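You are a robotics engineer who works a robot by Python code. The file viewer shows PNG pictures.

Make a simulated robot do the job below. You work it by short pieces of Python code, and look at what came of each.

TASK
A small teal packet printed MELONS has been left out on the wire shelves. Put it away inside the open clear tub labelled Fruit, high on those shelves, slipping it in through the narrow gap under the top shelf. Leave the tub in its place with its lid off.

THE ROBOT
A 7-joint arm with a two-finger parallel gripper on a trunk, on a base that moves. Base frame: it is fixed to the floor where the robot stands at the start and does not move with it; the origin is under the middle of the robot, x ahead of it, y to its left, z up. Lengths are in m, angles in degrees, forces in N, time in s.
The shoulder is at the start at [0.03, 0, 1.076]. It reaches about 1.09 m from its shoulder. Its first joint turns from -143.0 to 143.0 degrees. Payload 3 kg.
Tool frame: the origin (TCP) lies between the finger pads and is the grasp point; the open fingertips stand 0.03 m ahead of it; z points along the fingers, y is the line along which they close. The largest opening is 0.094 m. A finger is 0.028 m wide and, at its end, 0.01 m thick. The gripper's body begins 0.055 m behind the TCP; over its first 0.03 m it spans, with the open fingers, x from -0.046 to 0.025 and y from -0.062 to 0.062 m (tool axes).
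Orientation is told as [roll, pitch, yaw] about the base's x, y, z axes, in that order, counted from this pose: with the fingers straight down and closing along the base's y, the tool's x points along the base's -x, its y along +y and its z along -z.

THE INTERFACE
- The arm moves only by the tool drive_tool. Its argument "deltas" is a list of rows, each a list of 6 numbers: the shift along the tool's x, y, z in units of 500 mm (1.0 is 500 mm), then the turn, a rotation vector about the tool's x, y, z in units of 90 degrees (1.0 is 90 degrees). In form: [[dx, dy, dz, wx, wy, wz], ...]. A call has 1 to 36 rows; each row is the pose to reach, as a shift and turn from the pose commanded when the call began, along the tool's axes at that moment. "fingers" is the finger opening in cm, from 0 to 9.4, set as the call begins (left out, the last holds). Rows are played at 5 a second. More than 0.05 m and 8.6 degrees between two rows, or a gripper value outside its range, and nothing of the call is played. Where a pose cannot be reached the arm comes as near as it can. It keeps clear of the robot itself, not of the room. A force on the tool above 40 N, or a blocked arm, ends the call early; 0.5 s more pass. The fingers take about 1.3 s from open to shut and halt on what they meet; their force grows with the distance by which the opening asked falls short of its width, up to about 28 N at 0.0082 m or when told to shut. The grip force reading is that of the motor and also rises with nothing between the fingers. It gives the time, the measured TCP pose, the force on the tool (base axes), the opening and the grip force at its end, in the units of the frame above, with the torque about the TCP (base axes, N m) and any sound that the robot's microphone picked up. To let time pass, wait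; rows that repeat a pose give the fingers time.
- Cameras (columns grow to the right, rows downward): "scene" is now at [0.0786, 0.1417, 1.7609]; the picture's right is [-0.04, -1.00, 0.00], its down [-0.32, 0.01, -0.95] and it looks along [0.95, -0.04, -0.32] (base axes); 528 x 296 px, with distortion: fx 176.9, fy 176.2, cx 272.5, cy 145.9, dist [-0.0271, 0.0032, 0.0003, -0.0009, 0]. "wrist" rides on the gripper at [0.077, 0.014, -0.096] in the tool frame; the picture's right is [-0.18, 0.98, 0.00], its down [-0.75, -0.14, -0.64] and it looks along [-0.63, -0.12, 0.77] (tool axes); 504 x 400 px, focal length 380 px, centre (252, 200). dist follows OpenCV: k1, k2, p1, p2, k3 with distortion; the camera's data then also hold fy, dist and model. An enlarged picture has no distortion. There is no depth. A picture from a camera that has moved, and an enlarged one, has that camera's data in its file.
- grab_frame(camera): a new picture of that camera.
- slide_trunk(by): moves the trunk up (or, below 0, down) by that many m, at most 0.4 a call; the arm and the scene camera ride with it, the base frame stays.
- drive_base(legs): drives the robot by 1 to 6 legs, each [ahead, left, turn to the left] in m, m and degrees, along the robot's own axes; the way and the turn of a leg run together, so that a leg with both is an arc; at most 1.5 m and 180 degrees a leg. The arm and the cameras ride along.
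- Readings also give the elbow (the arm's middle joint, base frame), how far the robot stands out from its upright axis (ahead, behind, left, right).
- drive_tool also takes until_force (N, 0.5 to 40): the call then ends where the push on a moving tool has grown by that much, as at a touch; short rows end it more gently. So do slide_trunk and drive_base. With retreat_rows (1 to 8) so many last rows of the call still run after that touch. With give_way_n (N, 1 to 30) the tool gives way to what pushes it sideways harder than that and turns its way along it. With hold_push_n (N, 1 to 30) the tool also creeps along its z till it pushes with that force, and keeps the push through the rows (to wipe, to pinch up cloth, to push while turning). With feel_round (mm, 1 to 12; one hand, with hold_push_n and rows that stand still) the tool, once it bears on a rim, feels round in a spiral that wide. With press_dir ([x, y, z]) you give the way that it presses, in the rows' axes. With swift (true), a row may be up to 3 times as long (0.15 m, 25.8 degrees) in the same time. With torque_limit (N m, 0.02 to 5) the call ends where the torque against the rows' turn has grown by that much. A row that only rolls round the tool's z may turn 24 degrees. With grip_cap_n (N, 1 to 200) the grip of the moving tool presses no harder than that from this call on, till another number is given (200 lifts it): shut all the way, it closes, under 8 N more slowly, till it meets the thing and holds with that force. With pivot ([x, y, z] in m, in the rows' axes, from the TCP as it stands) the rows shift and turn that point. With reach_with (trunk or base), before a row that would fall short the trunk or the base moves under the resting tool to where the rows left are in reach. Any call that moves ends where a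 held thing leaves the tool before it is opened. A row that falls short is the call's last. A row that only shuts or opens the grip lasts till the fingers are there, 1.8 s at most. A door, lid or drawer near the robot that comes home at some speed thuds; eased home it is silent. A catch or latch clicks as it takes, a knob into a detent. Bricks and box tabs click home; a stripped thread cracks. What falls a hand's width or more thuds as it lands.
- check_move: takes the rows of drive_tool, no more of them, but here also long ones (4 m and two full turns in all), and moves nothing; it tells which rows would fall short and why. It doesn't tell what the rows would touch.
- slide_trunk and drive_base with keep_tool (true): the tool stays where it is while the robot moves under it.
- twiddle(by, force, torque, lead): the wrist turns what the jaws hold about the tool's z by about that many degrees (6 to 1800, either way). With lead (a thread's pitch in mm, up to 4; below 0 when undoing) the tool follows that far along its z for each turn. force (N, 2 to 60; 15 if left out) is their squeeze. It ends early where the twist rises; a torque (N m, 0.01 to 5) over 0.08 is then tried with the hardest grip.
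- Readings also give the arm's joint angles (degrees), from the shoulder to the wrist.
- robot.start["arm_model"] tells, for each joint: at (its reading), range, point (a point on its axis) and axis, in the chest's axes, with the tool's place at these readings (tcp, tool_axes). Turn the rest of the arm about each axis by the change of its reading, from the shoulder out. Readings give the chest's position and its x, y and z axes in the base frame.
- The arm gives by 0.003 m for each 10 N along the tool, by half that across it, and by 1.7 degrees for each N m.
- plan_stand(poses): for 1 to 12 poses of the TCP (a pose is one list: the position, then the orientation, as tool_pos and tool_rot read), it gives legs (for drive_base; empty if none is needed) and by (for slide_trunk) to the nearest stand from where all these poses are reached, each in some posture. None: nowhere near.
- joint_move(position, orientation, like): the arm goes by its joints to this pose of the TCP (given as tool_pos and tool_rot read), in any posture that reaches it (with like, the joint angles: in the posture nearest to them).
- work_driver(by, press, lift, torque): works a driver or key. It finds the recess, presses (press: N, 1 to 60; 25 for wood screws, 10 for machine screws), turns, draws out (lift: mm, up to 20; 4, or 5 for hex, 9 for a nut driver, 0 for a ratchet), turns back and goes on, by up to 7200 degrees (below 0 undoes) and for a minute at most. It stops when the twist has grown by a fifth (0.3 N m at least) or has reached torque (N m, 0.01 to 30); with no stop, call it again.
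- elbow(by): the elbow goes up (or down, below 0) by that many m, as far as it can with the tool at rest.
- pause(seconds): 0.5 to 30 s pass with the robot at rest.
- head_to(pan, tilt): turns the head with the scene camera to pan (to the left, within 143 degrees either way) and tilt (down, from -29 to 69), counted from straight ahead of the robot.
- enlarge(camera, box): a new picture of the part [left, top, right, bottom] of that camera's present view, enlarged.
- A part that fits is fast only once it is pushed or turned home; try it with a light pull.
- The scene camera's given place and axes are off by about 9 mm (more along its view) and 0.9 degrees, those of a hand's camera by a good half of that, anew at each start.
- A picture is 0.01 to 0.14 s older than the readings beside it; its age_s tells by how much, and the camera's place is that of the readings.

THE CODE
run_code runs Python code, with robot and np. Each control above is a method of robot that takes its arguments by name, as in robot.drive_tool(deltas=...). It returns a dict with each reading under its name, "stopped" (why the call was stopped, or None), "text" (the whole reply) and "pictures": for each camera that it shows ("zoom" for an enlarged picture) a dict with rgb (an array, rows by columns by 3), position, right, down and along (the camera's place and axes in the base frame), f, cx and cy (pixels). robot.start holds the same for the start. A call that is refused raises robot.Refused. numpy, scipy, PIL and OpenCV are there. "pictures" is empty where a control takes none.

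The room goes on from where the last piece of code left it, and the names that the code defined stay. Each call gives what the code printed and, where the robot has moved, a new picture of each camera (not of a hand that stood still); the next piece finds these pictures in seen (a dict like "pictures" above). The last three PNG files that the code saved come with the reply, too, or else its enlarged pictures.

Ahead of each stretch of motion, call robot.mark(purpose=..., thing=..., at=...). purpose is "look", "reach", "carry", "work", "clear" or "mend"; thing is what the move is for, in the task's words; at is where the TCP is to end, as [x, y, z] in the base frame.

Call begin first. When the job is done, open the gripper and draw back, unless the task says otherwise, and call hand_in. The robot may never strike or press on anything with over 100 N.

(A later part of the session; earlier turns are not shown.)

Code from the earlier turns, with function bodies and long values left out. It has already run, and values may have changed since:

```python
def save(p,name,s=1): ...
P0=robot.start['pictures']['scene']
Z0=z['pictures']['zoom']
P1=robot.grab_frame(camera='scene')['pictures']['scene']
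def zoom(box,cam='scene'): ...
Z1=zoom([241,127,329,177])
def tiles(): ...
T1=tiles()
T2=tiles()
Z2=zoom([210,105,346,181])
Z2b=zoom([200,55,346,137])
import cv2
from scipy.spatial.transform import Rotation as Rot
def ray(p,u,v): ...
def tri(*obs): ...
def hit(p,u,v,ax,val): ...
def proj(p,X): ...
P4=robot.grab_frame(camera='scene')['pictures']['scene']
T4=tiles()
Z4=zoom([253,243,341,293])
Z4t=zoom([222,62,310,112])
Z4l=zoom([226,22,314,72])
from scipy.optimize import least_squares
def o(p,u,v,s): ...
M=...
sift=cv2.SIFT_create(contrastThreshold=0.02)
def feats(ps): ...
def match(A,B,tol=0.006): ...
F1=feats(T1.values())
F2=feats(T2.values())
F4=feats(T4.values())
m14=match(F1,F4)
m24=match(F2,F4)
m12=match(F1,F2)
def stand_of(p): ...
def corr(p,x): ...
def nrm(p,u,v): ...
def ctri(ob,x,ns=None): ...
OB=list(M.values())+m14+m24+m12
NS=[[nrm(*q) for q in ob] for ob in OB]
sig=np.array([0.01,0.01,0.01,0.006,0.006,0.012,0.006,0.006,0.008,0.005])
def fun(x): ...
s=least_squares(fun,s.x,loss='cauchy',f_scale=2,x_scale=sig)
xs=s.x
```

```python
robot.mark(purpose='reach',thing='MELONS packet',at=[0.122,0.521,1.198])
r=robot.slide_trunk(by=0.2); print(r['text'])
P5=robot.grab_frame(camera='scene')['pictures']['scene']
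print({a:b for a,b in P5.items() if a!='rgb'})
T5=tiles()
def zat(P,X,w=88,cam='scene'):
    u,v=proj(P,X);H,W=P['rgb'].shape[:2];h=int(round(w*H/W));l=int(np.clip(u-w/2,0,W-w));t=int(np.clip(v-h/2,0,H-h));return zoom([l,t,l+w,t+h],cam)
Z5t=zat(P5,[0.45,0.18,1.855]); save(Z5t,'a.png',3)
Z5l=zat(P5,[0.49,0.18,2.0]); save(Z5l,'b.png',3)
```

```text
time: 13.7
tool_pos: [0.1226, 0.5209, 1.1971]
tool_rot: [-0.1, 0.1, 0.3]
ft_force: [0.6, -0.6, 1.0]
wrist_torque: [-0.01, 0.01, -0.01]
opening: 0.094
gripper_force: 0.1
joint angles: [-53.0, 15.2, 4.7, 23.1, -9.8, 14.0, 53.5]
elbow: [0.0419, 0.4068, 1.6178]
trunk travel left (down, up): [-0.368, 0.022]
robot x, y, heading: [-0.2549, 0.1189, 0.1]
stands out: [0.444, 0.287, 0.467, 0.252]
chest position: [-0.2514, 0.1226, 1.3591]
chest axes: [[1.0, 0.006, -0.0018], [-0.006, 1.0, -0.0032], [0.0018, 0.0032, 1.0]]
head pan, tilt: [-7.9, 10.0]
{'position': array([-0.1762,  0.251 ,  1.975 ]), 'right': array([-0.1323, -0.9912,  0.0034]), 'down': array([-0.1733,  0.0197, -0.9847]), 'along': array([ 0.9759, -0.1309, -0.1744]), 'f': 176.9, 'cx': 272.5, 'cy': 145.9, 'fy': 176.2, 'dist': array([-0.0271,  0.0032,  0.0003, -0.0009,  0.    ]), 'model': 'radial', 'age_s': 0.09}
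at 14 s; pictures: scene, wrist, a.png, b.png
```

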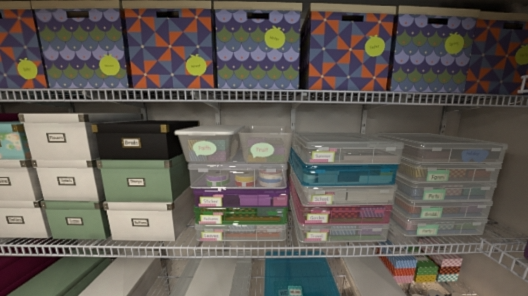

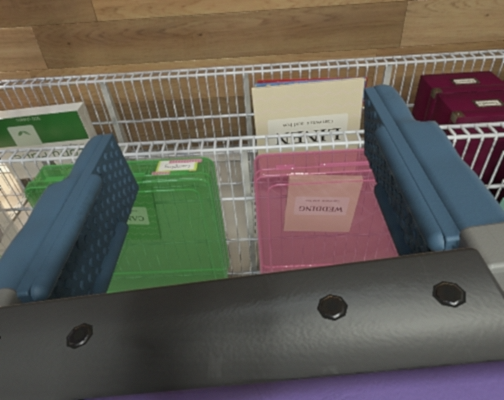

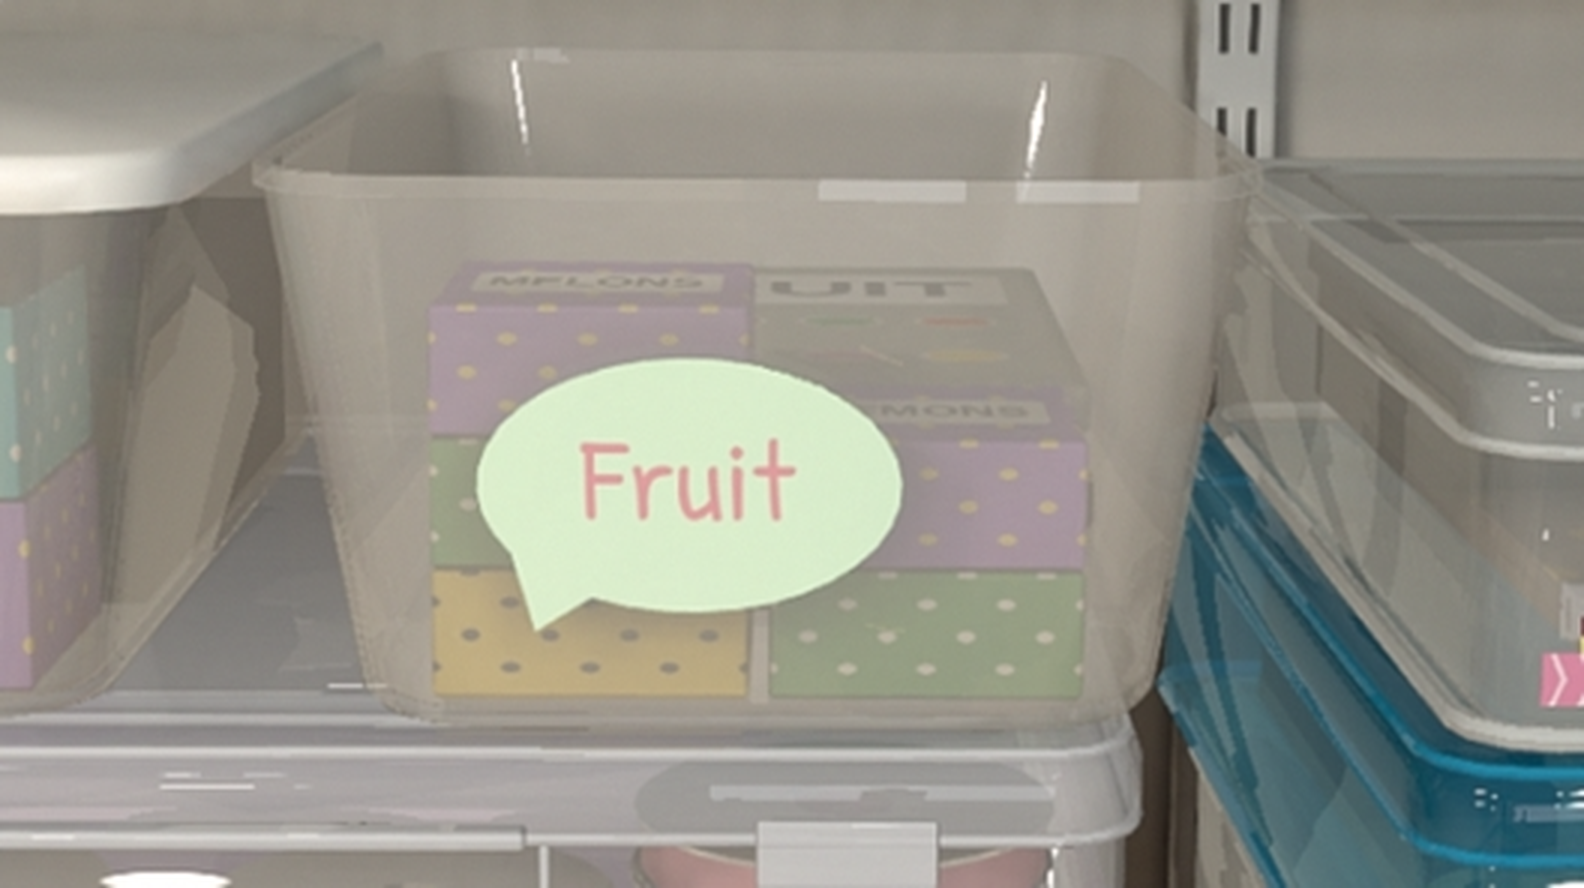

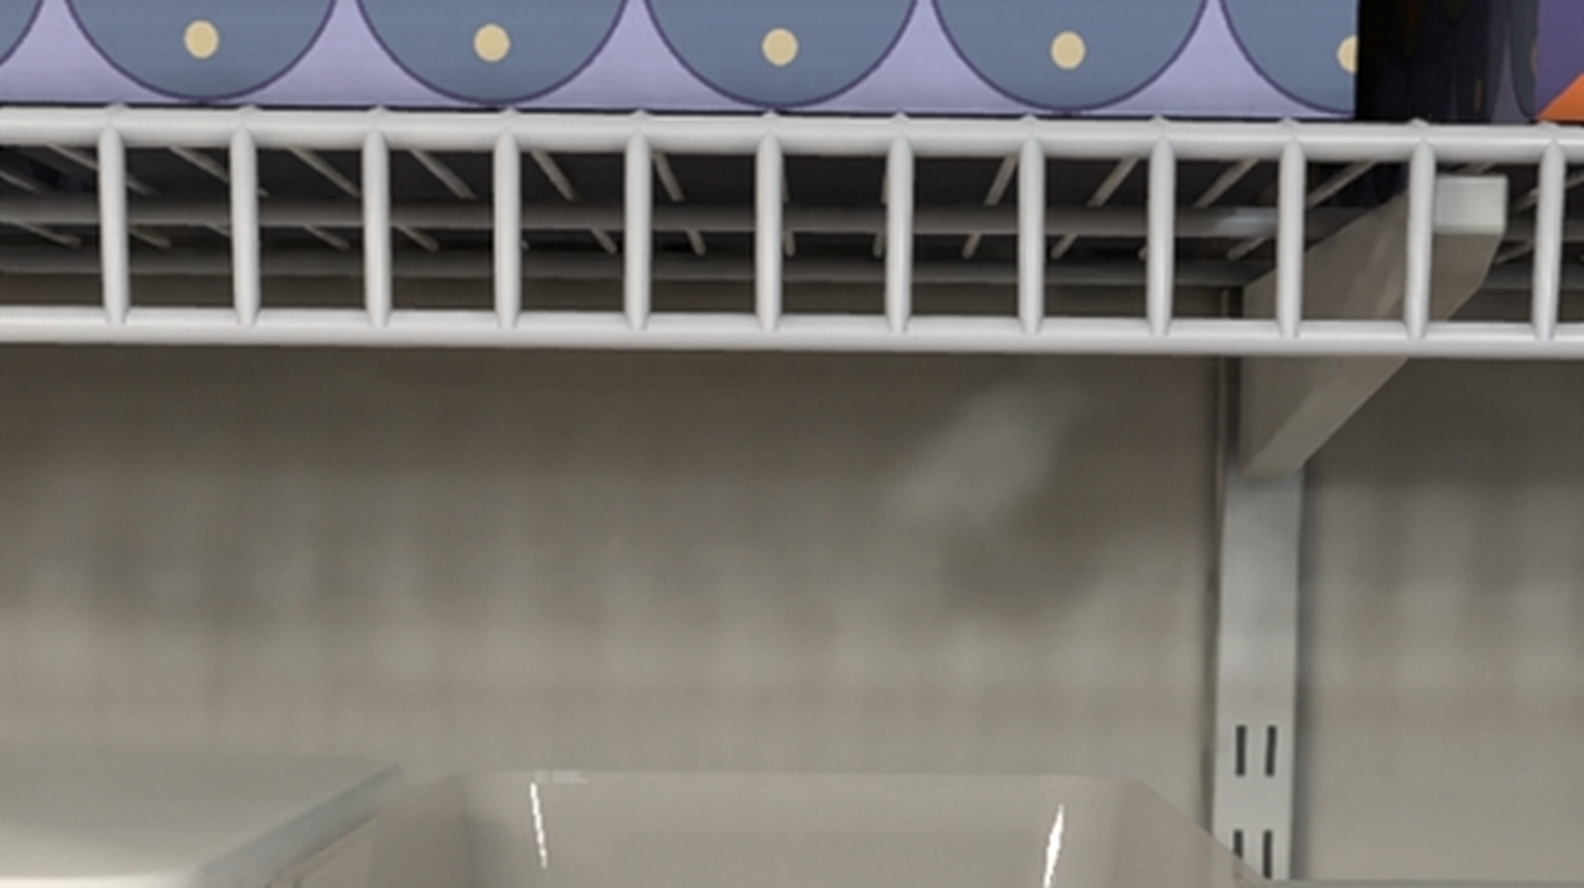

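```python
for k,v in {'tail':o(Z5t,536,630,3),'idot':o(Z5t,738,452,3),'purpR':o(Z5t,1089,439,3),'purpL':o(Z5t,429,305,3),'greenBR':o(Z5t,1082,697,3),'yelBL':o(Z5t,436,695,3),
 'lipA':o(Z5l,1416,338,3),'lipB':o(Z5l,768,331,3),'lipC':o(Z5l,117,324,3),'dot':o(Z5l,1068,50,3)}.items(): M[k].append(v)
F5=feats(T5.values());m45=match(F4,F5);m25=match(F2,F5,0.01);print(len(m45),len(m25))
OB=list(M.values())+m14+m24+m12+m45[::2]+m25
NS=[[nrm(*q) for q in ob] for ob in OB]
s=least_squares(fun,xs,loss='soft_l1',x_scale=sig)
s=least_squares(fun,s.x,loss='cauchy',f_scale=2,x_scale=sig);xs=s.x
print(xs.round(4),np.sqrt(np.diag(np.linalg.inv(s.jac.T@s.jac))).round(4),np.median(abs(s.fun)))
X={}
for k,v in M.items():
    X[k],e=ctri(v,xs);print(k,X[k].round(4),e.round(1))
d=X['lipC']-X['lipA'];yaw=np.degrees(np.arctan2(-d[0],d[1]));print('yaw',yaw,np.linalg.norm(d)/10)
N=np.array([np.cos(np.radians(yaw)),np.sin(np.radians(yaw)),0]);Lf=np.array([-N[1],N[0],0])
def nl(P): return np.array([P@N,P@Lf,P[2]]).round(4)
def cray(p,u,v):
    pos,R=corr(p,xs);d=R@np.r_[nrm(p,u,v)*(1+xs[9]),1];return pos,d/np.linalg.norm(d)
def chit(q,ax,val):
    p_,d=cray(*q);ax=np.array(ax);return p_+d*(val-p_@ax)/(d@ax)
def line(*qs):
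    A=[];b=[]
    for q in qs:
        p_,d=cray(*q);n=np.array([-d[2],d@N]);n/=np.linalg.norm(n);A.append(n);b.append(n@[p_@N,p_[2]])
    x=np.linalg.lstsq(np.array(A),np.array(b),rcond=None)[0];return x,(np.array(A)@x-b).round(4)
for k in X: print(k,nl(X[k]))
rim,e=line(o(Z2,800,171,3),o(Z4t,800,153,3),o(Z5t,820,180,3));print('rim',rim,e)
lip,e=line(o(Z2b,814,342,3),o(Z4l,715,394,3),o(Z5l,768,350,3));print('lip',lip,e)
Zax=[0,0,1]
for k,q in {'rimL':(252,168),'rimR':(1262,168),'back':(800,52),'backR':(1130,60),'backL':(420,58)}.items(): print(k,nl(chit(o(Z5t,*q,3),Zax,rim[1])))
for k,q in {'lemBack':(1060,388),'padBack':(1030,270)}.items(): print(k,nl(chit(o(Z5t,*q,3),Zax,X['purpR'][2])))
for k,q in {'3R':(752,307),'3Rb':(753,264)}.items(): print(k,nl(chit(o(Z5t,*q,3),Zax,X['purpL'][2])))
print('case edge',line(o(Z1,700,505,2),o(Z4,1000,572,3)),'ridge',line(o(Z1,700,443,2),o(Z4,1000,486,3)))
print('mid shelf lip',line(o(P1,850,320,3),o(P4,850,625,3),o(P0,850,704,3)),'low',line(o(T1[(1,1)],1100,757,3),o(P4,900,882,3)))
```

```text
430 99
[-0.0115  0.0057 -0.0042  0.0026  0.0074  0.0169 -0.0001  0.0026 -0.0033
 -0.0003] [0.0003 0.0006 0.0002 0.005  0.001  0.0006 0.0007 0.0004 0.0007 0.0011] 0.14012065832378456
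pkFL [0.5101 0.0716 1.1565] [-0.4 -0.2  0.4  0.3  0.1  0. ]
pkFR [0.5007 0.0093 1.1557] [-0.5  0.1  0.2 -0.2  0.4  0.3]
pkNL [0.451  0.0815 1.1537] [-0.1 -0.1  0.3  0.3 -0.1 -0.1]
pkNR [0.4412 0.0187 1.153 ] [ 0.1  0.7  0.3 -0.5 -0.1  0.2]
pkBL [0.4483 0.082  1.1313] [ 0.1 -0.   0.5  0.5 -0.4 -0.2]
pkBR [0.44   0.0186 1.1282] [-0.6 -0.3  0.7  0.4]
tail [0.4456 0.2273 1.8073] [-0.2  0.2  0.4 -0.2 -0.  -0.5  0.4  0. ]
idot [0.4363 0.1887 1.8439] [ 0.1 -0.  -0.1  0.   0.1  0.1]
purpR [0.4529 0.1166 1.8419] [ 0.3  0.1  0.2 -0.2 -0.3  0.1]
purpL [0.4665 0.2473 1.8686] [ 0.2 -0.5  0.   0.4 -0.1  0.1]
greenBR [0.4521 0.1169 1.7885] [ 0.2  0.6 -0.  -0.4 -0.  -0. ]
yelBL [0.4663 0.2473 1.7889] [-0.  -0.1  0.3  0.2 -0.1  0. ]
slot [ 0.8125 -0.0099  1.9057] [ 0.   0.2  0.  -0.2]
lipA [0.4744 0.0519 2.0052] [ 0.2  0.2 -0.2 -0.5  0.1  0.2]
lipB [0.4915 0.181  2.0056] [-0.2 -0.1 -0.   0.2  0.2 -0.1]
lipC [0.5077 0.3104 2.0058] [-0.3  0.   0.2  0.2  0.2 -0.3]
dot [0.4983 0.1196 2.0621] [ 0.1  0.  -0.  -0.2 -0.   0.1]
latch [ 0.3779 -0.1169  1.1036] [-0.3 -0.   0.7  0.2]
yaw -7.334865596947433 0.02606410797180674
pkFL [0.4968 0.1361 1.1565]
pkFR [0.4954 0.0732 1.1557]
pkNL [0.4369 0.1384 1.1537]
pkNR [0.4352 0.0748 1.153 ]
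pkBL [0.4342 0.1386 1.1313]
pkBR [0.4341 0.0746 1.1282]
tail [0.4129 0.2824 1.8073]
idot [0.4087 0.2429 1.8439]
purpR [0.4343 0.1735 1.8419]
purpL [0.4312 0.3048 1.8686]
greenBR [0.4335 0.1737 1.7885]
yelBL [0.4309 0.3048 1.7889]
slot [0.8072 0.0939 1.9057]
lipA [0.4639 0.112  2.0052]
lipB [0.4644 0.2423 2.0056]
lipC [0.4639 0.3727 2.0058]
dot [0.479  0.1823 2.0621]
latch [ 0.3897 -0.0677  1.1036]
rim [0.39837666 1.89779707] [ 0.0001 -0.0002  0.    ]
lip [0.46936839 2.00196782] [-0.0003  0.0004 -0.0001]
rimL [0.4112 0.3352 1.8978]
rimR [0.4244 0.1415 1.8978]
back [0.7212 0.2352 1.8978]
backR [0.7006 0.1426 1.8978]
backL [0.6876 0.3394 1.8978]
lemBack [0.4922 0.1752 1.8419]
padBack [0.6754 0.1711 1.8419]
3R [0.4319 0.2409 1.8686]
3Rb [0.4931 0.2424 1.8686]
case edge (array([0.39102168, 1.13096707]), array([0., 0.])) ridge (array([0.41570442, 1.12853428]), array([-0.,  0.]))
mid shelf lip (array([0.37703427, 1.43255977]), array([ 0.0033, -0.0017, -0.0017])) low (array([0.37638521, 1.05760217]), array([0., 0.]))
at 14 s; pictures: none, as the robot has not moved
```

```python
R0=np.diag([-1.,1,-1])
def RR(e): return Rot.from_euler('xyz',e,degrees=True).as_matrix()@R0
def W(n,l,z): return n*N+l*Lf+np.array([0,0,z])
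last=r
def cur(): return np.array(last['tool_pos']),RR(last['tool_rot'])
def rows_of(poses,start=None):
    p0,Rc=start or cur()
    return [list(map(float,np.r_[Rc.T@(p-p0)/0.5,Rot.from_matrix(Rc.T@R).as_rotvec()/(np.pi/2)])) for p,R in poses]
def bez(ctrl,R1,n,start=None):
    p0,Rc=start or cur();C=np.array([p0]+list(ctrl));rv=Rot.from_matrix(R1@Rc.T).as_rotvec()
    ts=np.linspace(0,1,400);Q=np.repeat(C[None],400,0)
    while Q.shape[1]>1: Q=Q[:,:-1]*(1-ts)[:,None,None]+Q[:,1:]*ts[:,None,None]
    Q=Q[:,0];S=np.r_[0,np.cumsum(np.linalg.norm(np.diff(Q,axis=0),axis=1))];S/=S[-1];out=[]
    for i in range(1,n+1):
        t=i/n;a=0.3*t+0.7*(3*t*t-2*t**3)
        out.append((np.array([np.interp(a,S,Q[:,k]) for k in range(3)]),Rot.from_rotvec(rv*a).as_matrix()@Rc))
    return out
for th in (30,35,40,45):
    e=[0,th-90,yaw]
    ps=[list(map(float,W(*q)))+e for q in [(0.32,0.205,1.95),(0.43,0.205,1.945),(0.46,0.205,1.902)]]
    print(th,robot.plan_stand(poses=ps)['text'].replace('\n',' '),[robot.plan_stand(poses=[p])['text'].replace('\n',' ') for p in ps])
Rg=RR([0,-55,-8.9]);G=W(0.4555,0.1056,1.162);pre=G-0.11*Rg[:,2];print(G,pre)
path=bez([np.array([0.2,0.3,1.25]),pre-0.1*Rg[:,2],pre],Rg,18)
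print(robot.check_move(deltas=rows_of(path+[(G,Rg)]))['text'])
```

```text
30 legs: [[0.375, 0.075, 0.0]] by: 0.0 ['legs: [[0.3, 0.075, 0.0]] by: 0.0', 'legs: [[0.375, 0.075, 0.0]] by: 0.0', 'legs: [[0.375, 0.075, 0.0]] by: 0.0']
35 legs: [[0.375, 0.075, 0.0]] by: 0.0 ['legs: [[0.3, 0.075, 0.0]] by: 0.0', 'legs: [[0.375, 0.075, 0.0]] by: 0.0', 'legs: [[0.375, 0.075, 0.0]] by: 0.0']
40 legs: None by: None ['legs: [[0.3, 0.075, 0.0], [0.0, 0.0, 30.0]] by: 0.0', 'legs: [[0.375, 0.075, 0.0]] by: 0.0', 'legs: [[0.375, 0.075, 0.0]] by: 0.0']
45 legs: None by: None ['legs: None by: None', 'legs: None by: None', 'legs: [[0.375, 0.075, 0.0]] by: 0.0']
[0.46525437 0.04658302 1.162     ] [0.37623255 0.06052346 1.22509341]
every row is in reach
at 14 s; pictures: scene, wrist
```

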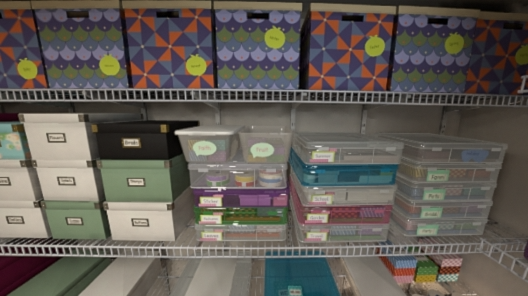

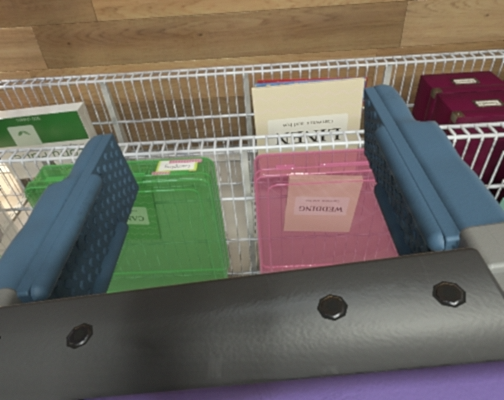

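```python
B=np.array([-0.2549,0.1189,0])
def probe(th,dx,dy,show=True):
    R=RR([0,th-90,yaw]);zs=np.arange(1.80,2.04,0.01)
    ps=[(pre,Rg),(B+[0.55,dy,1.4],R),(B+[dx+0.03,dy,1.65],R)]+[(B+[dx,dy,z],R) for z in zs]
    t=robot.check_move(deltas=rows_of(ps))['text'];print(th,dx,dy,t)
probe(30,0.42,-0.03);probe(20,0.42,-0.03);probe(30,0.32,-0.03)
```

```text
30 0.42 -0.03 would fall short: row 2, 3, 24, 25, 26, 27 (row 2: joint 4 at its end (1 is at the shoulder); short by 0.049 m and 2.0 degrees; no clear posture reaches the last pose from here; it does with the tool turned by [8.0, -22.0, 18.0] degrees about the base axes; with reach_with the robot looks for a place from which the rows are in reach)
20 0.42 -0.03 would fall short: row 2, 3, 4 (row 2: joint 4 at its end (1 is at the shoulder); short by 0.105 m and 9.0 degrees; another posture of the arm reaches the last pose; with reach_with the robot looks for a place from which the rows are in reach)
30 0.32 -0.03 would fall short: row 2, 3, 4, 25, 26, 27 (row 2: joint 4 at its end (1 is at the shoulder); short by 0.049 m and 2.0 degrees; no clear posture reaches the last pose from here; it does with the tool turned by [4.0, -11.0, 9.0] degrees about the base axes; with reach_with the robot looks for a place from which the rows are in reach)
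at 14 s; pictures: scene, wrist
```

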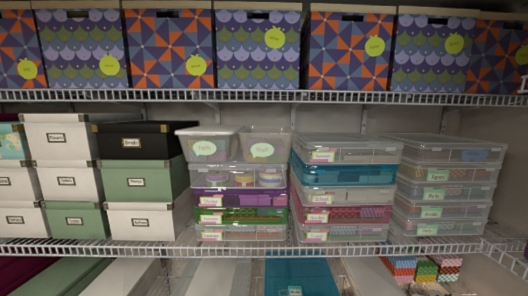

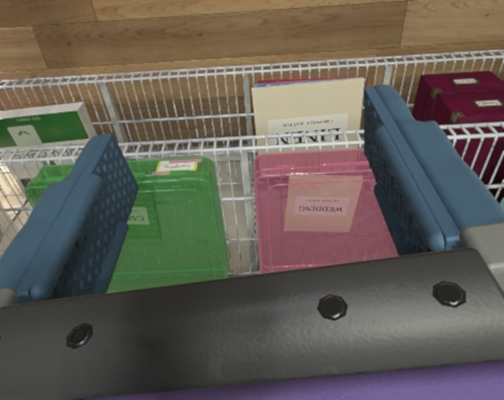

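```python
def probe(th,dx,dy):
    R=RR([0,th-90,yaw]);zs=np.arange(1.86,2.04,0.01)
    ps=[(pre,Rg),(B+[0.62,dy,1.3],R),(B+[0.62,dy,1.45],R),(B+[0.60,dy,1.6],R),(B+[0.55,dy,1.75],R)]+[(B+[dx,dy,z],R) for z in zs]
    t=robot.check_move(deltas=rows_of(ps))['text'];print(th,dx,dy,t[:190])
for th in (25,30,35):
    for dx in (0.3,0.42,0.5,0.56): probe(th,dx,-0.04)
```

```text
25 0.3 -0.04 would fall short: row 23 (row 23: joint 6 at its end (1 is at the shoulder); short by 0.007 m and 0.0 degrees; no clear posture reaches the last pose from here; it does with the tool turned 
25 0.42 -0.04 would fall short: row 22, 23 (row 22: joint 6 at its end (1 is at the shoulder); short by 0.012 m and 0.0 degrees; no clear posture reaches the last pose from here; it does with the tool tur
25 0.5 -0.04 would fall short: row 19, 20, 21, 22, 23 (row 19: the arm can't take that pose from this posture; short by 0.008 m and 0.0 degrees; no clear posture reaches the last pose from here; it does 
25 0.56 -0.04 would fall short: row 17, 18, 19, 20, 21, 22, 23 (row 17: the arm can't take that pose from this posture; short by 0.011 m and 0.0 degrees; no clear posture reaches the last pose from here; 
30 0.3 -0.04 would fall short: row 21, 22, 23 (row 21: joint 6 at its end (1 is at the shoulder); short by 0.012 m and 0.0 degrees; no clear posture reaches the last pose from here; it does with the tool
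30 0.42 -0.04 would fall short: row 20, 21, 22, 23 (row 20: joint 6 at its end (1 is at the shoulder); short by 0.012 m and 0.0 degrees; no clear posture reaches the last pose from here; it does with the 
30 0.5 -0.04 would fall short: row 17, 18, 19, 20, 21, 22, 23 (row 17: the arm can't take that pose from this posture; short by 0.009 m and 0.0 degrees; no clear posture reaches the last pose from here; 
30 0.56 -0.04 would fall short: row 14, 15, 16, 17, 18, 19, 20, 21, 22, 23 (row 14: the arm can't take that pose from this posture; short by 0.005 m and 0.0 degrees; no clear posture reaches the last pose
35 0.3 -0.04 would fall short: row 18, 19, 20, 21, 22, 23 (row 18: joint 6 at its end (1 is at the shoulder); short by 0.009 m and 0.0 degrees; no clear posture reaches the last pose from here; it does w
35 0.42 -0.04 would fall short: row 17, 18, 19, 20, 21, 22, 23 (row 17: joint 6 at its end (1 is at the shoulder); short by 0.008 m and 0.0 degrees; no clear posture reaches the last pose from here; it do
35 0.5 -0.04 would fall short: row 15, 16, 17, 18, 19, 20, 21, 22, 23 (row 15: joint 6 at its end (1 is at the shoulder); short by 0.011 m and 0.0 degrees; no clear posture reaches the last pose from her
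35 0.56 -0.04 would fall short: row 12, 13, 14, 15, 16, 17, 18, 19, 20, 21, 22, 23 (row 12: the arm can't take that pose from this posture; short by 0.008 m and 0.0 degrees; no clear posture reaches the l
at 14 s; pictures: scene, wrist
```

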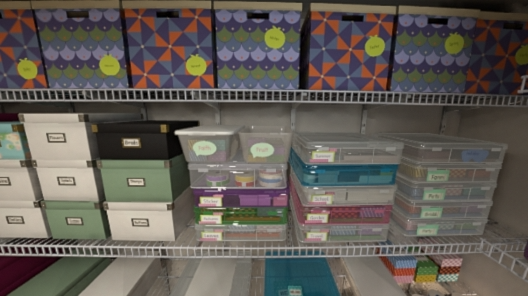

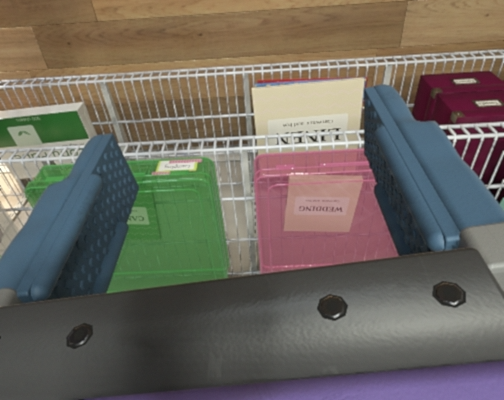

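```python
Rg=RR([0,-58,-8.9]);G=W(0.4555,0.1056,1.161);pre=G-0.10*Rg[:,2]
path=bez([np.array([0.2,0.3,1.23]),pre-0.08*Rg[:,2],pre],Rg,18)
rows=rows_of(path);print(max(np.linalg.norm(np.diff(np.array(rows)[:,:3],axis=0),axis=1))*0.5,robot.check_move(deltas=rows)['text'])
robot.mark(purpose='reach',thing='MELONS packet',at=list(map(float,pre)))
robot.head_to(pan=-12,tilt=35)
last=robot.drive_tool(deltas=rows,fingers=9.4);print(last['text'],pre)
P6=robot.grab_frame(camera='scene')['pictures']['scene'];W6=robot.grab_frame(camera='wrist')['pictures']['wrist']
Z6=zat(P6,(G+pre)/2,110);save(Z6,'a.png',3);save(W6,'b.png',3)
```

```text
0.04066256976928872 every row is in reach
time: 19.8
tool_pos: [0.3804, 0.058, 1.2164]
tool_rot: [0.0, -58.1, -8.7]
ft_force: [-0.2, 0.7, 0.2]
wrist_torque: [-0.02, 0.01, 0.04]
opening: 0.094
gripper_force: 0.0
joint angles: [11.0, 14.6, -29.3, 32.7, 12.2, -16.4, 48.7]
elbow: [0.1097, 0.2158, 1.5206]
joints allow a turn about the tool's z of: [230.0, -230.0]
trunk travel left (down, up): [-0.368, 0.022]
robot x, y, heading: [-0.2549, 0.1189, 0.1]
stands out: [0.675, 0.287, 0.25, 0.252]
chest position: [-0.2495, 0.1193, 1.3601]
chest axes: [[1.0, 0.0059, -0.0024], [-0.0059, 1.0, -0.0008], [0.0024, 0.0008, 1.0]]
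head pan, tilt: [-12.0, 34.9] [0.38147063 0.0597032  1.21399193]
at 20 s; pictures: scene, wrist, a.png, b.png
```

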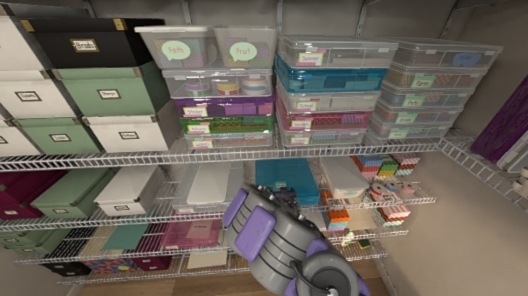

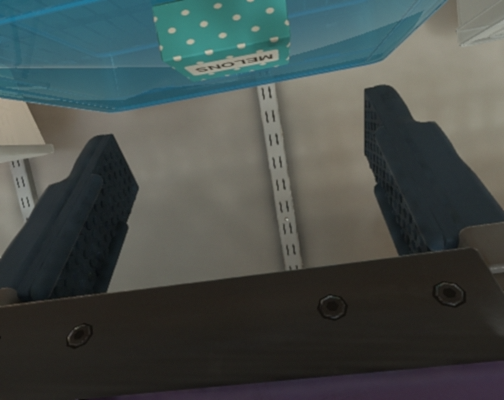

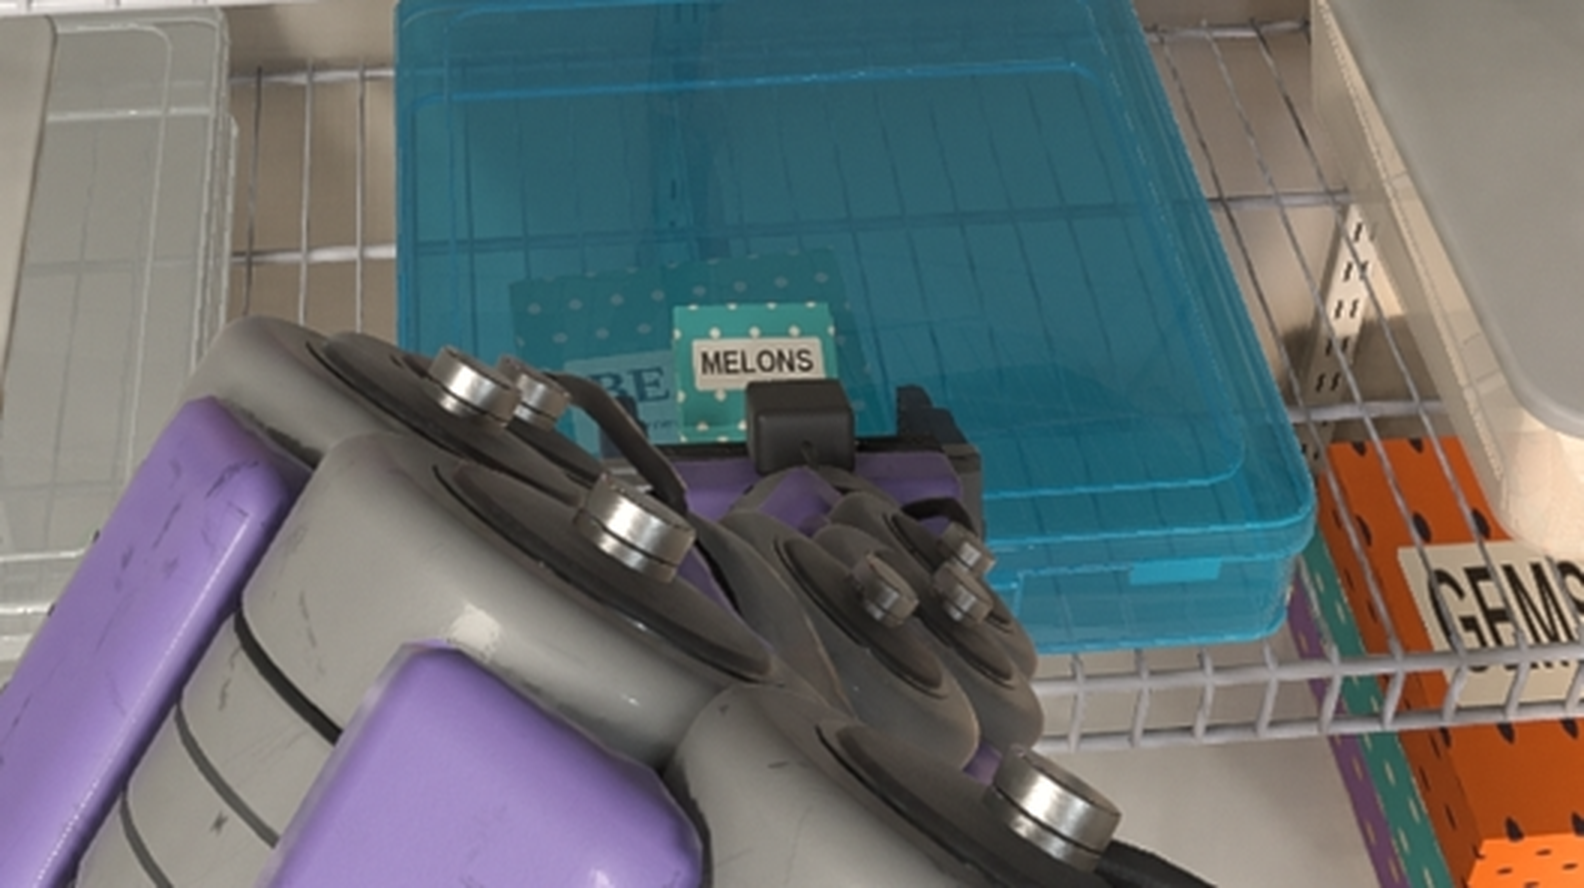

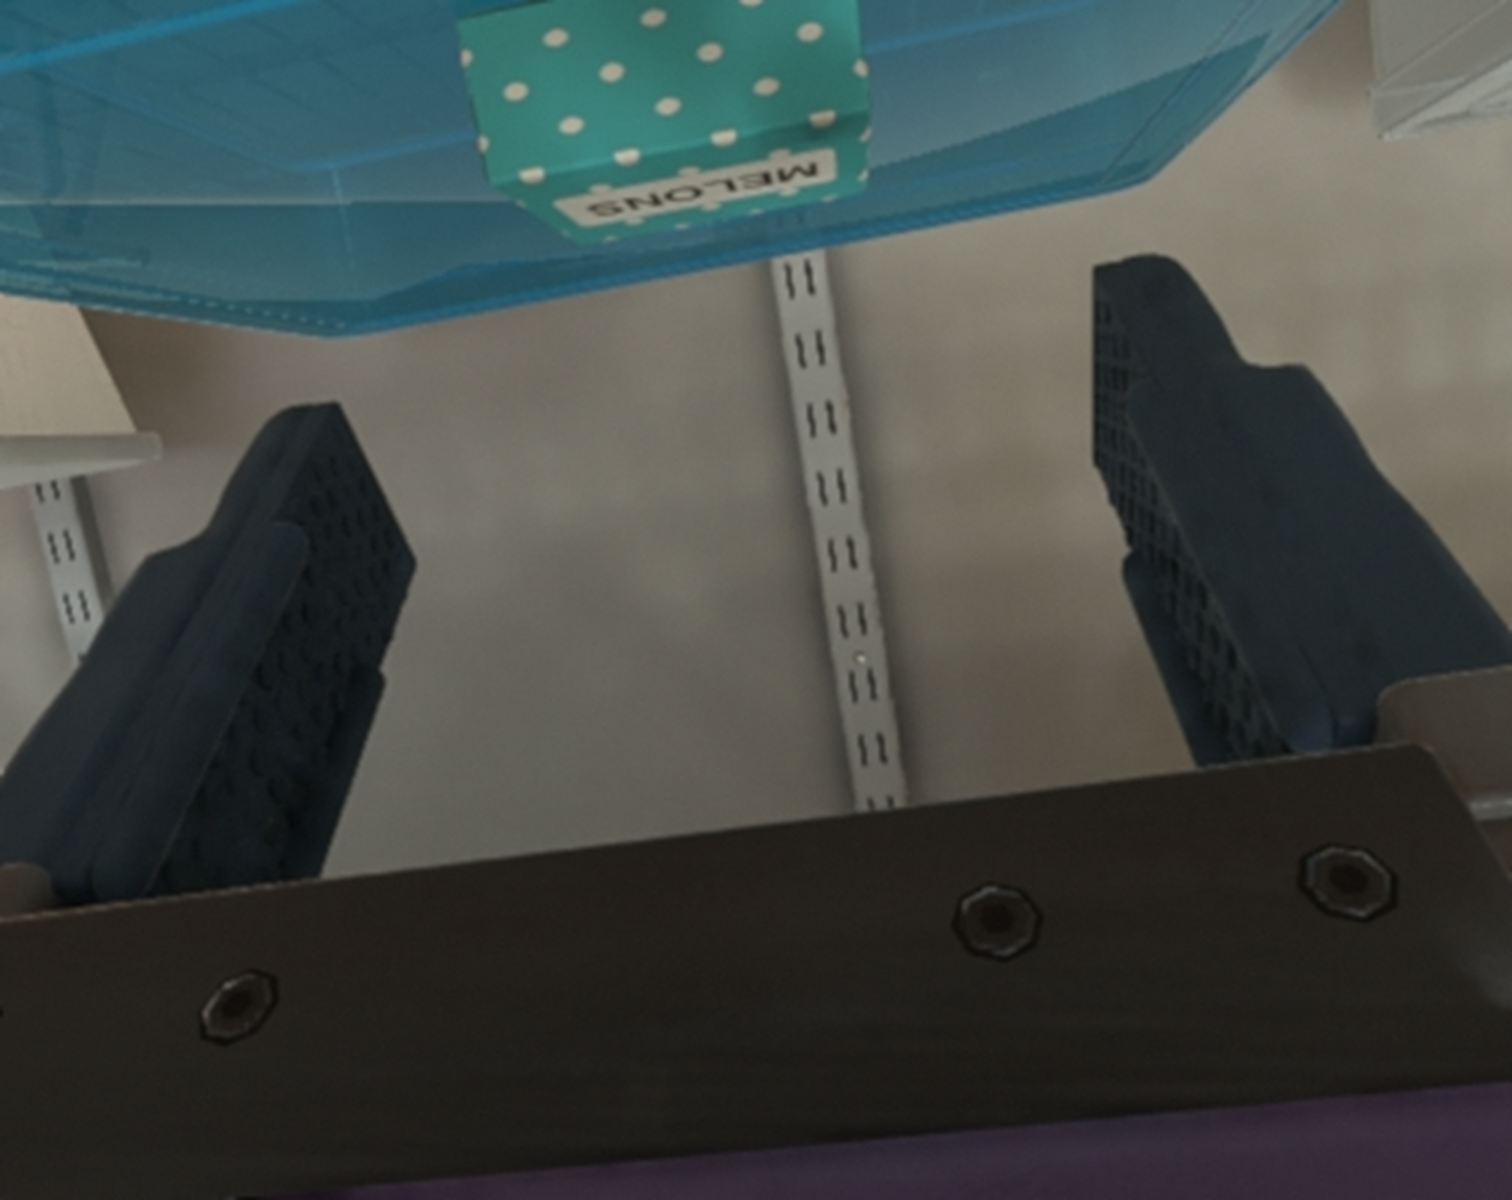

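```python
p,Rt=cur()
obs={'pkNR':(490,186),'pkNL':(872,115),'pkFR':(579,245),'pkFL':(866,192),'pkBR':(457,17)}
for k,q in obs.items(): print(k,(proj(W6,X[k])*3).round(),q)
for t in ([0.014,-0.047,0.03],[-0.014,-0.047,0.03],[0.014,0.047,0.03],[-0.014,0.047,0.03]): print(t,(proj(W6,p+Rt@np.array(t))*3).round())
s2=least_squares(lambda d:np.concatenate([proj(W6,X[k]+d)*3-np.array(q) for k,q in obs.items()]),np.zeros(3));print('shift',nl(s2.x),s2.fun.round())
def whit(P,u,v,ax,val,p=p,Rt=Rt):
    o_,d=ray(P,u/3,v/3);o_=Rt.T@(o_-p);d=Rt.T@d;return (o_+d*(val-o_[ax])/d[ax]).round(4)
print('tips',whit(W6,337,403,1,-0.047),whit(W6,416,565,1,-0.047),whit(W6,1093,267,1,0.047),whit(W6,1094,462,1,0.047))
print('tips z',whit(W6,337,403,2,0.03),whit(W6,416,565,2,0.03),whit(W6,1093,267,2,0.03),whit(W6,1094,462,2,0.03))
for q in [(280,412),(205,535),(148,558),(0,775),(1175,260),(1245,360),(1308,368),(1380,475),(1510,630)]: print(q,whit(W6,*q,0,0.012))
print(ctri(M['pkFL']+[o(Z6,674,306,3)],xs),ctri(M['pkFR']+[o(Z6,828,303,3)],xs))
```

```text
pkNR [546. 161.] (490, 186)
pkNL [940.  90.] (872, 115)
pkFR [626. 240.] (579, 245)
pkFL [920. 191.] (866, 192)
pkBR [514.  -2.] (457, 17)
[0.014, -0.047, 0.03] [358. 388.]
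[-0.014, -0.047, 0.03] [437. 561.]
[0.014, 0.047, 0.03] [1118.  258.]
[-0.014, 0.047, 0.03] [1114.  459.]
shift [ 0.0042 -0.0111 -0.0004] [-0. -9. -3. -6.  2.  6.  1. 11.  1.  3.]
tips [ 0.0158 -0.047   0.0234] [-0.0098 -0.047   0.0237] [0.0072 0.047  0.043 ] [-0.0223  0.047   0.0419]
tips z [ 0.0125 -0.0504  0.03  ] [-0.0141 -0.0502  0.03  ] [0.0135 0.0441 0.03  ] [-0.014   0.0443  0.03  ]
(280, 412) [ 0.012  -0.0589  0.0312]
(205, 535) [ 0.012  -0.0586  0.0045]
(148, 558) [ 0.012  -0.0642  0.0017]
(0, 775) [ 0.012  -0.0644 -0.0297]
(1175, 260) [0.012  0.0539 0.0313]
(1245, 360) [0.012  0.054  0.0067]
(1308, 368) [0.012  0.0589 0.0033]
(1380, 475) [ 0.012   0.0582 -0.0154]
(1510, 630) [ 0.012   0.0591 -0.0356]
(array([0.51018109, 0.07167062, 1.15676807]), array([-0.59603341, -0.62327963,  0.19382031, -0.06925379, -0.05018758,
       -0.33635257,  0.39051809,  0.51345842])) (array([0.50074987, 0.00948933, 1.15580722]), array([-0.79923336, -0.09736629, -0.01397824, -0.35374175,  0.22095319,
        0.10668331,  0.4133451 ,  0.19060302]))
at 20 s; pictures: none, as the robot has not moved
```

```python
Z6b=zat(P6,pre+0.02*Rg[:,2],60);save(Z6b,'a.png',3)
def cproj(P,Xw):
    pos,R=corr(P,xs);c=R.T@(Xw-pos);return np.array([P['cx']+P['f']*c[0]/c[2],P['cy']+P['f']*c[1]/c[2]])
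for t in ([-0.014,-0.047,0.03],[0.014,-0.047,0.03],[-0.014,0.047,0.03],[-0.014,-0.062,0.003]): print(t,(cproj(Z6b,p+Rt@np.array(t))*3).round())
print(Z6b['f'])
```

```text
[-0.014, -0.047, 0.03] [993. 290.]
[0.014, -0.047, 0.03] [995. 428.]
[-0.014, 0.047, 0.03] [522. 308.]
[-0.014, -0.062, 0.003] [1092.  329.]
1523.6
at 20 s; pictures: a.png
```

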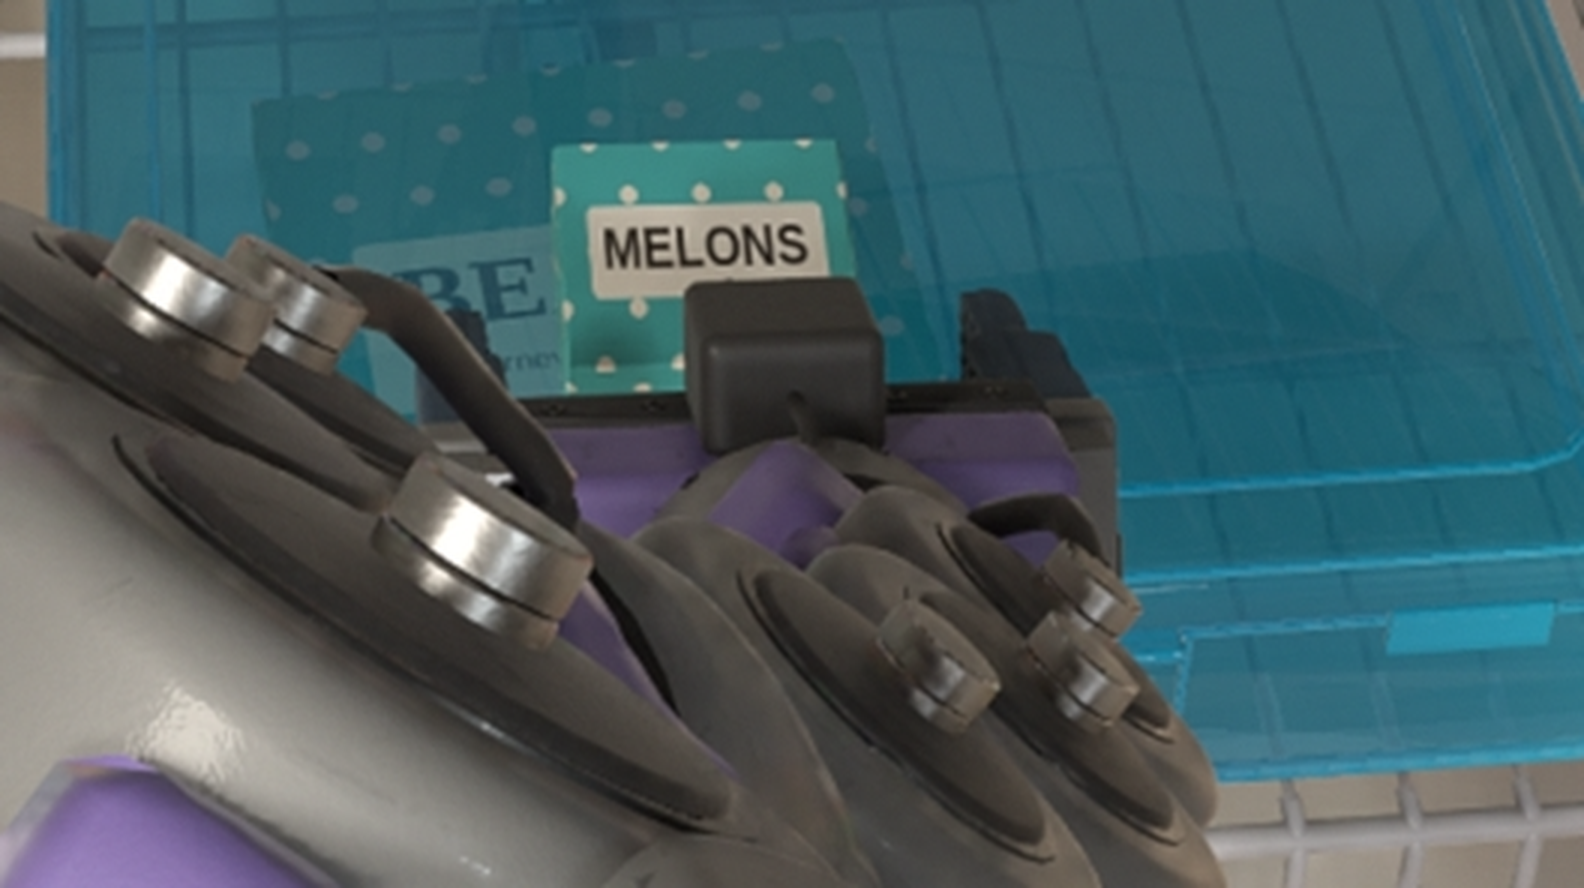

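```python
G=W(0.4575,0.0982,1.1612)
robot.mark(purpose='reach',thing='MELONS packet',at=list(map(float,G)))
path=bez([G-0.04*Rg[:,2]+[0,0,0.004],G],Rg,8)
last=robot.drive_tool(deltas=rows_of(path),fingers=8.6);print(last['text'],G)
W7=robot.grab_frame(camera='wrist')['pictures']['wrist'];save(W7,'b.png',3)
```

```text
time: 22.4
tool_pos: [0.4667, 0.0403, 1.1611]
tool_rot: [-0.4, -57.9, -8.8]
ft_force: [-0.3, 0.4, -0.1]
wrist_torque: [-0.01, -0.02, -0.01]
opening: 0.086
gripper_force: 0.1
joint angles: [26.8, 19.3, -27.9, 24.6, 18.8, -12.1, 25.0]
elbow: [0.1671, 0.1361, 1.4831]
joints allow a turn about the tool's z of: [200.0, -200.0]
trunk travel left (down, up): [-0.368, 0.022]
robot x, y, heading: [-0.2549, 0.1189, 0.1]
stands out: [0.76, 0.287, 0.25, 0.252]
chest position: [-0.2485, 0.1192, 1.3617]
chest axes: [[1.0, 0.0059, -0.0028], [-0.0059, 1.0, -0.0002], [0.0028, 0.0002, 1.0]]
head pan, tilt: [-12.0, 34.9] [0.46629326 0.03898823 1.1612    ]
at 22 s; pictures: scene, wrist, b.png
```

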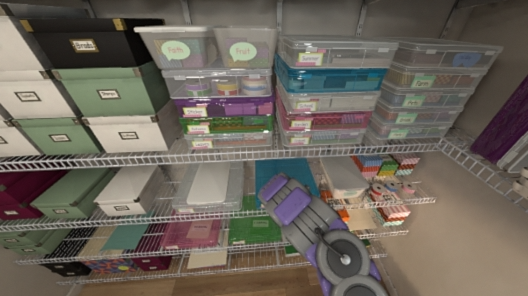

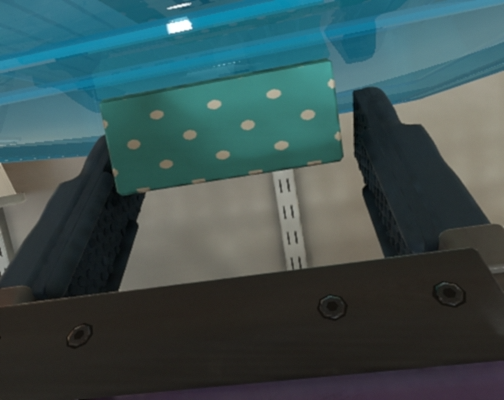

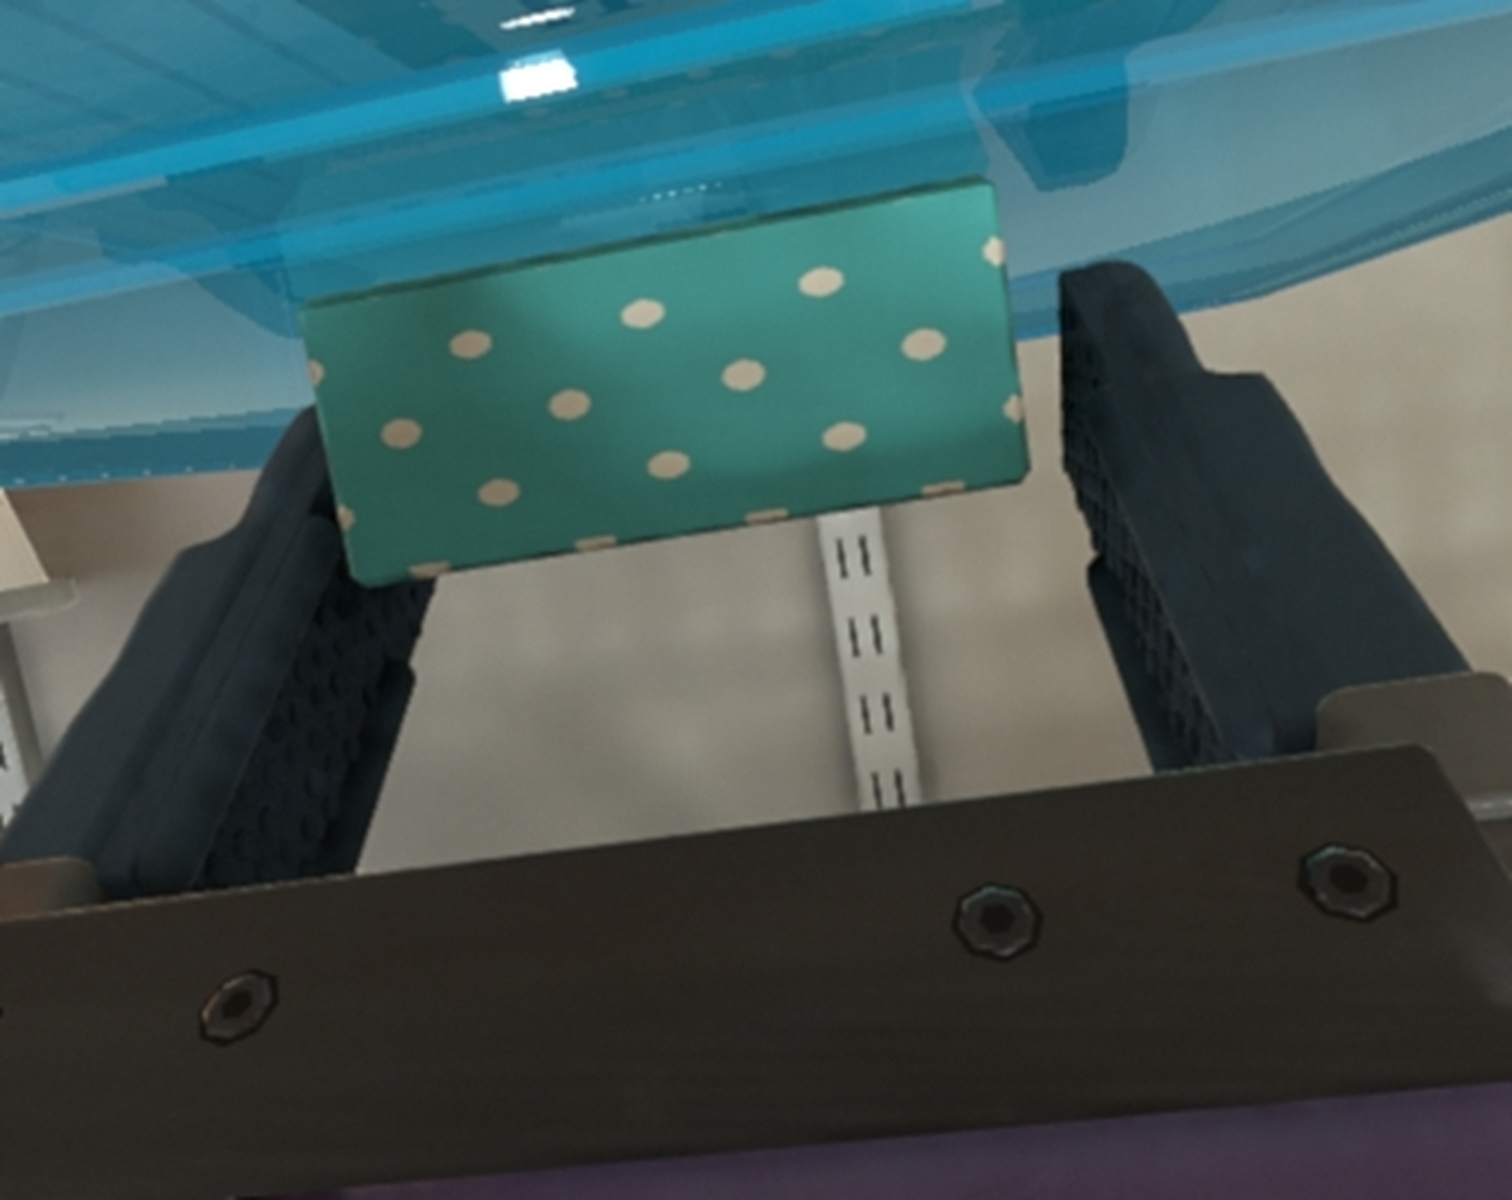

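```python
last=robot.drive_tool(deltas=[[0]*6],fingers=0,grip_cap_n=20);print(last['text'])
W8=last['pictures']['wrist'];pG,RG=cur()
from scipy.interpolate import PchipInterpolator
def spline(wps,n,start=None):
    # wps: (n,l,z,slope,yaw)
    p0,Rc=start or cur();e=Rot.from_matrix(Rc@R0.T).as_euler('xyz',degrees=True)
    A=np.array([list(nl(p0))+[e[1]+90,e[2],e[0]]]+[list(w)+[0] for w in wps])
    S=np.r_[0,np.cumsum(np.linalg.norm(np.diff(A[:,:3],axis=0),axis=1))];f=PchipInterpolator(S/S[-1],A)
    v=np.minimum(1,np.minimum(np.arange(1,n+1),np.arange(n,0,-1))/3.0);a=np.cumsum(v)/v.sum()
    return [(W(*q[:3]),RR([q[5],q[3]-90,q[4]])) for q in f(a)]
for lm,thm in [(0.2,55),(0.25,50),(0.3,45),(0.36,32),(0.25,60)]:
    wps=[(0.43,0.10,1.19,32,-8.8),(0.34,0.14,1.24,(32+thm)/2,-8),(0.295,lm-0.03,1.33,thm,yaw),(0.29,lm,1.45,thm,yaw),(0.28,lm,1.6,thm-5,yaw),(0.2,0.23,1.8,36,yaw),(0.06,0.196,1.94,32,yaw)]
    rows=rows_of(spline(wps,28));print(lm,thm,max(np.linalg.norm(np.diff(np.array(rows)[:,:3],axis=0),axis=1))*0.5,robot.check_move(deltas=rows)['text'][:200])
```

```text
time: 24.1
tool_pos: [0.4671, 0.0406, 1.1614]
tool_rot: [0.2, -57.9, -9.3]
ft_force: [-0.3, -0.3, 0.9]
mean force: [0.01, -0.02, 0.13]
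wrist_torque: [0.0, -0.03, 0.01]
opening: 0.0677
gripper_force: 16.4
joint angles: [26.8, 19.3, -27.8, 24.6, 18.6, -12.2, 25.3]
elbow: [0.1702, 0.1353, 1.4812]
joints allow a turn about the tool's z of: [200.0, -200.0]
trunk travel left (down, up): [-0.368, 0.022]
robot x, y, heading: [-0.2549, 0.1189, 0.1]
stands out: [0.759, 0.287, 0.25, 0.252]
chest position: [-0.2484, 0.1192, 1.3617]
chest axes: [[1.0, 0.006, -0.0029], [-0.006, 1.0, -0.0002], [0.0029, 0.0002, 1.0]]
head pan, tilt: [-12.0, 34.9]
Traceback (most recent call last):
  File "code21", line 2, in <module>
    W8=last['pictures']['wrist'];pG,RG=cur()
       ~~~~~~~~~~~~~~~~^^^^^^^^^
KeyError: 'wrist'
at 24 s; pictures: scene, wrist
```

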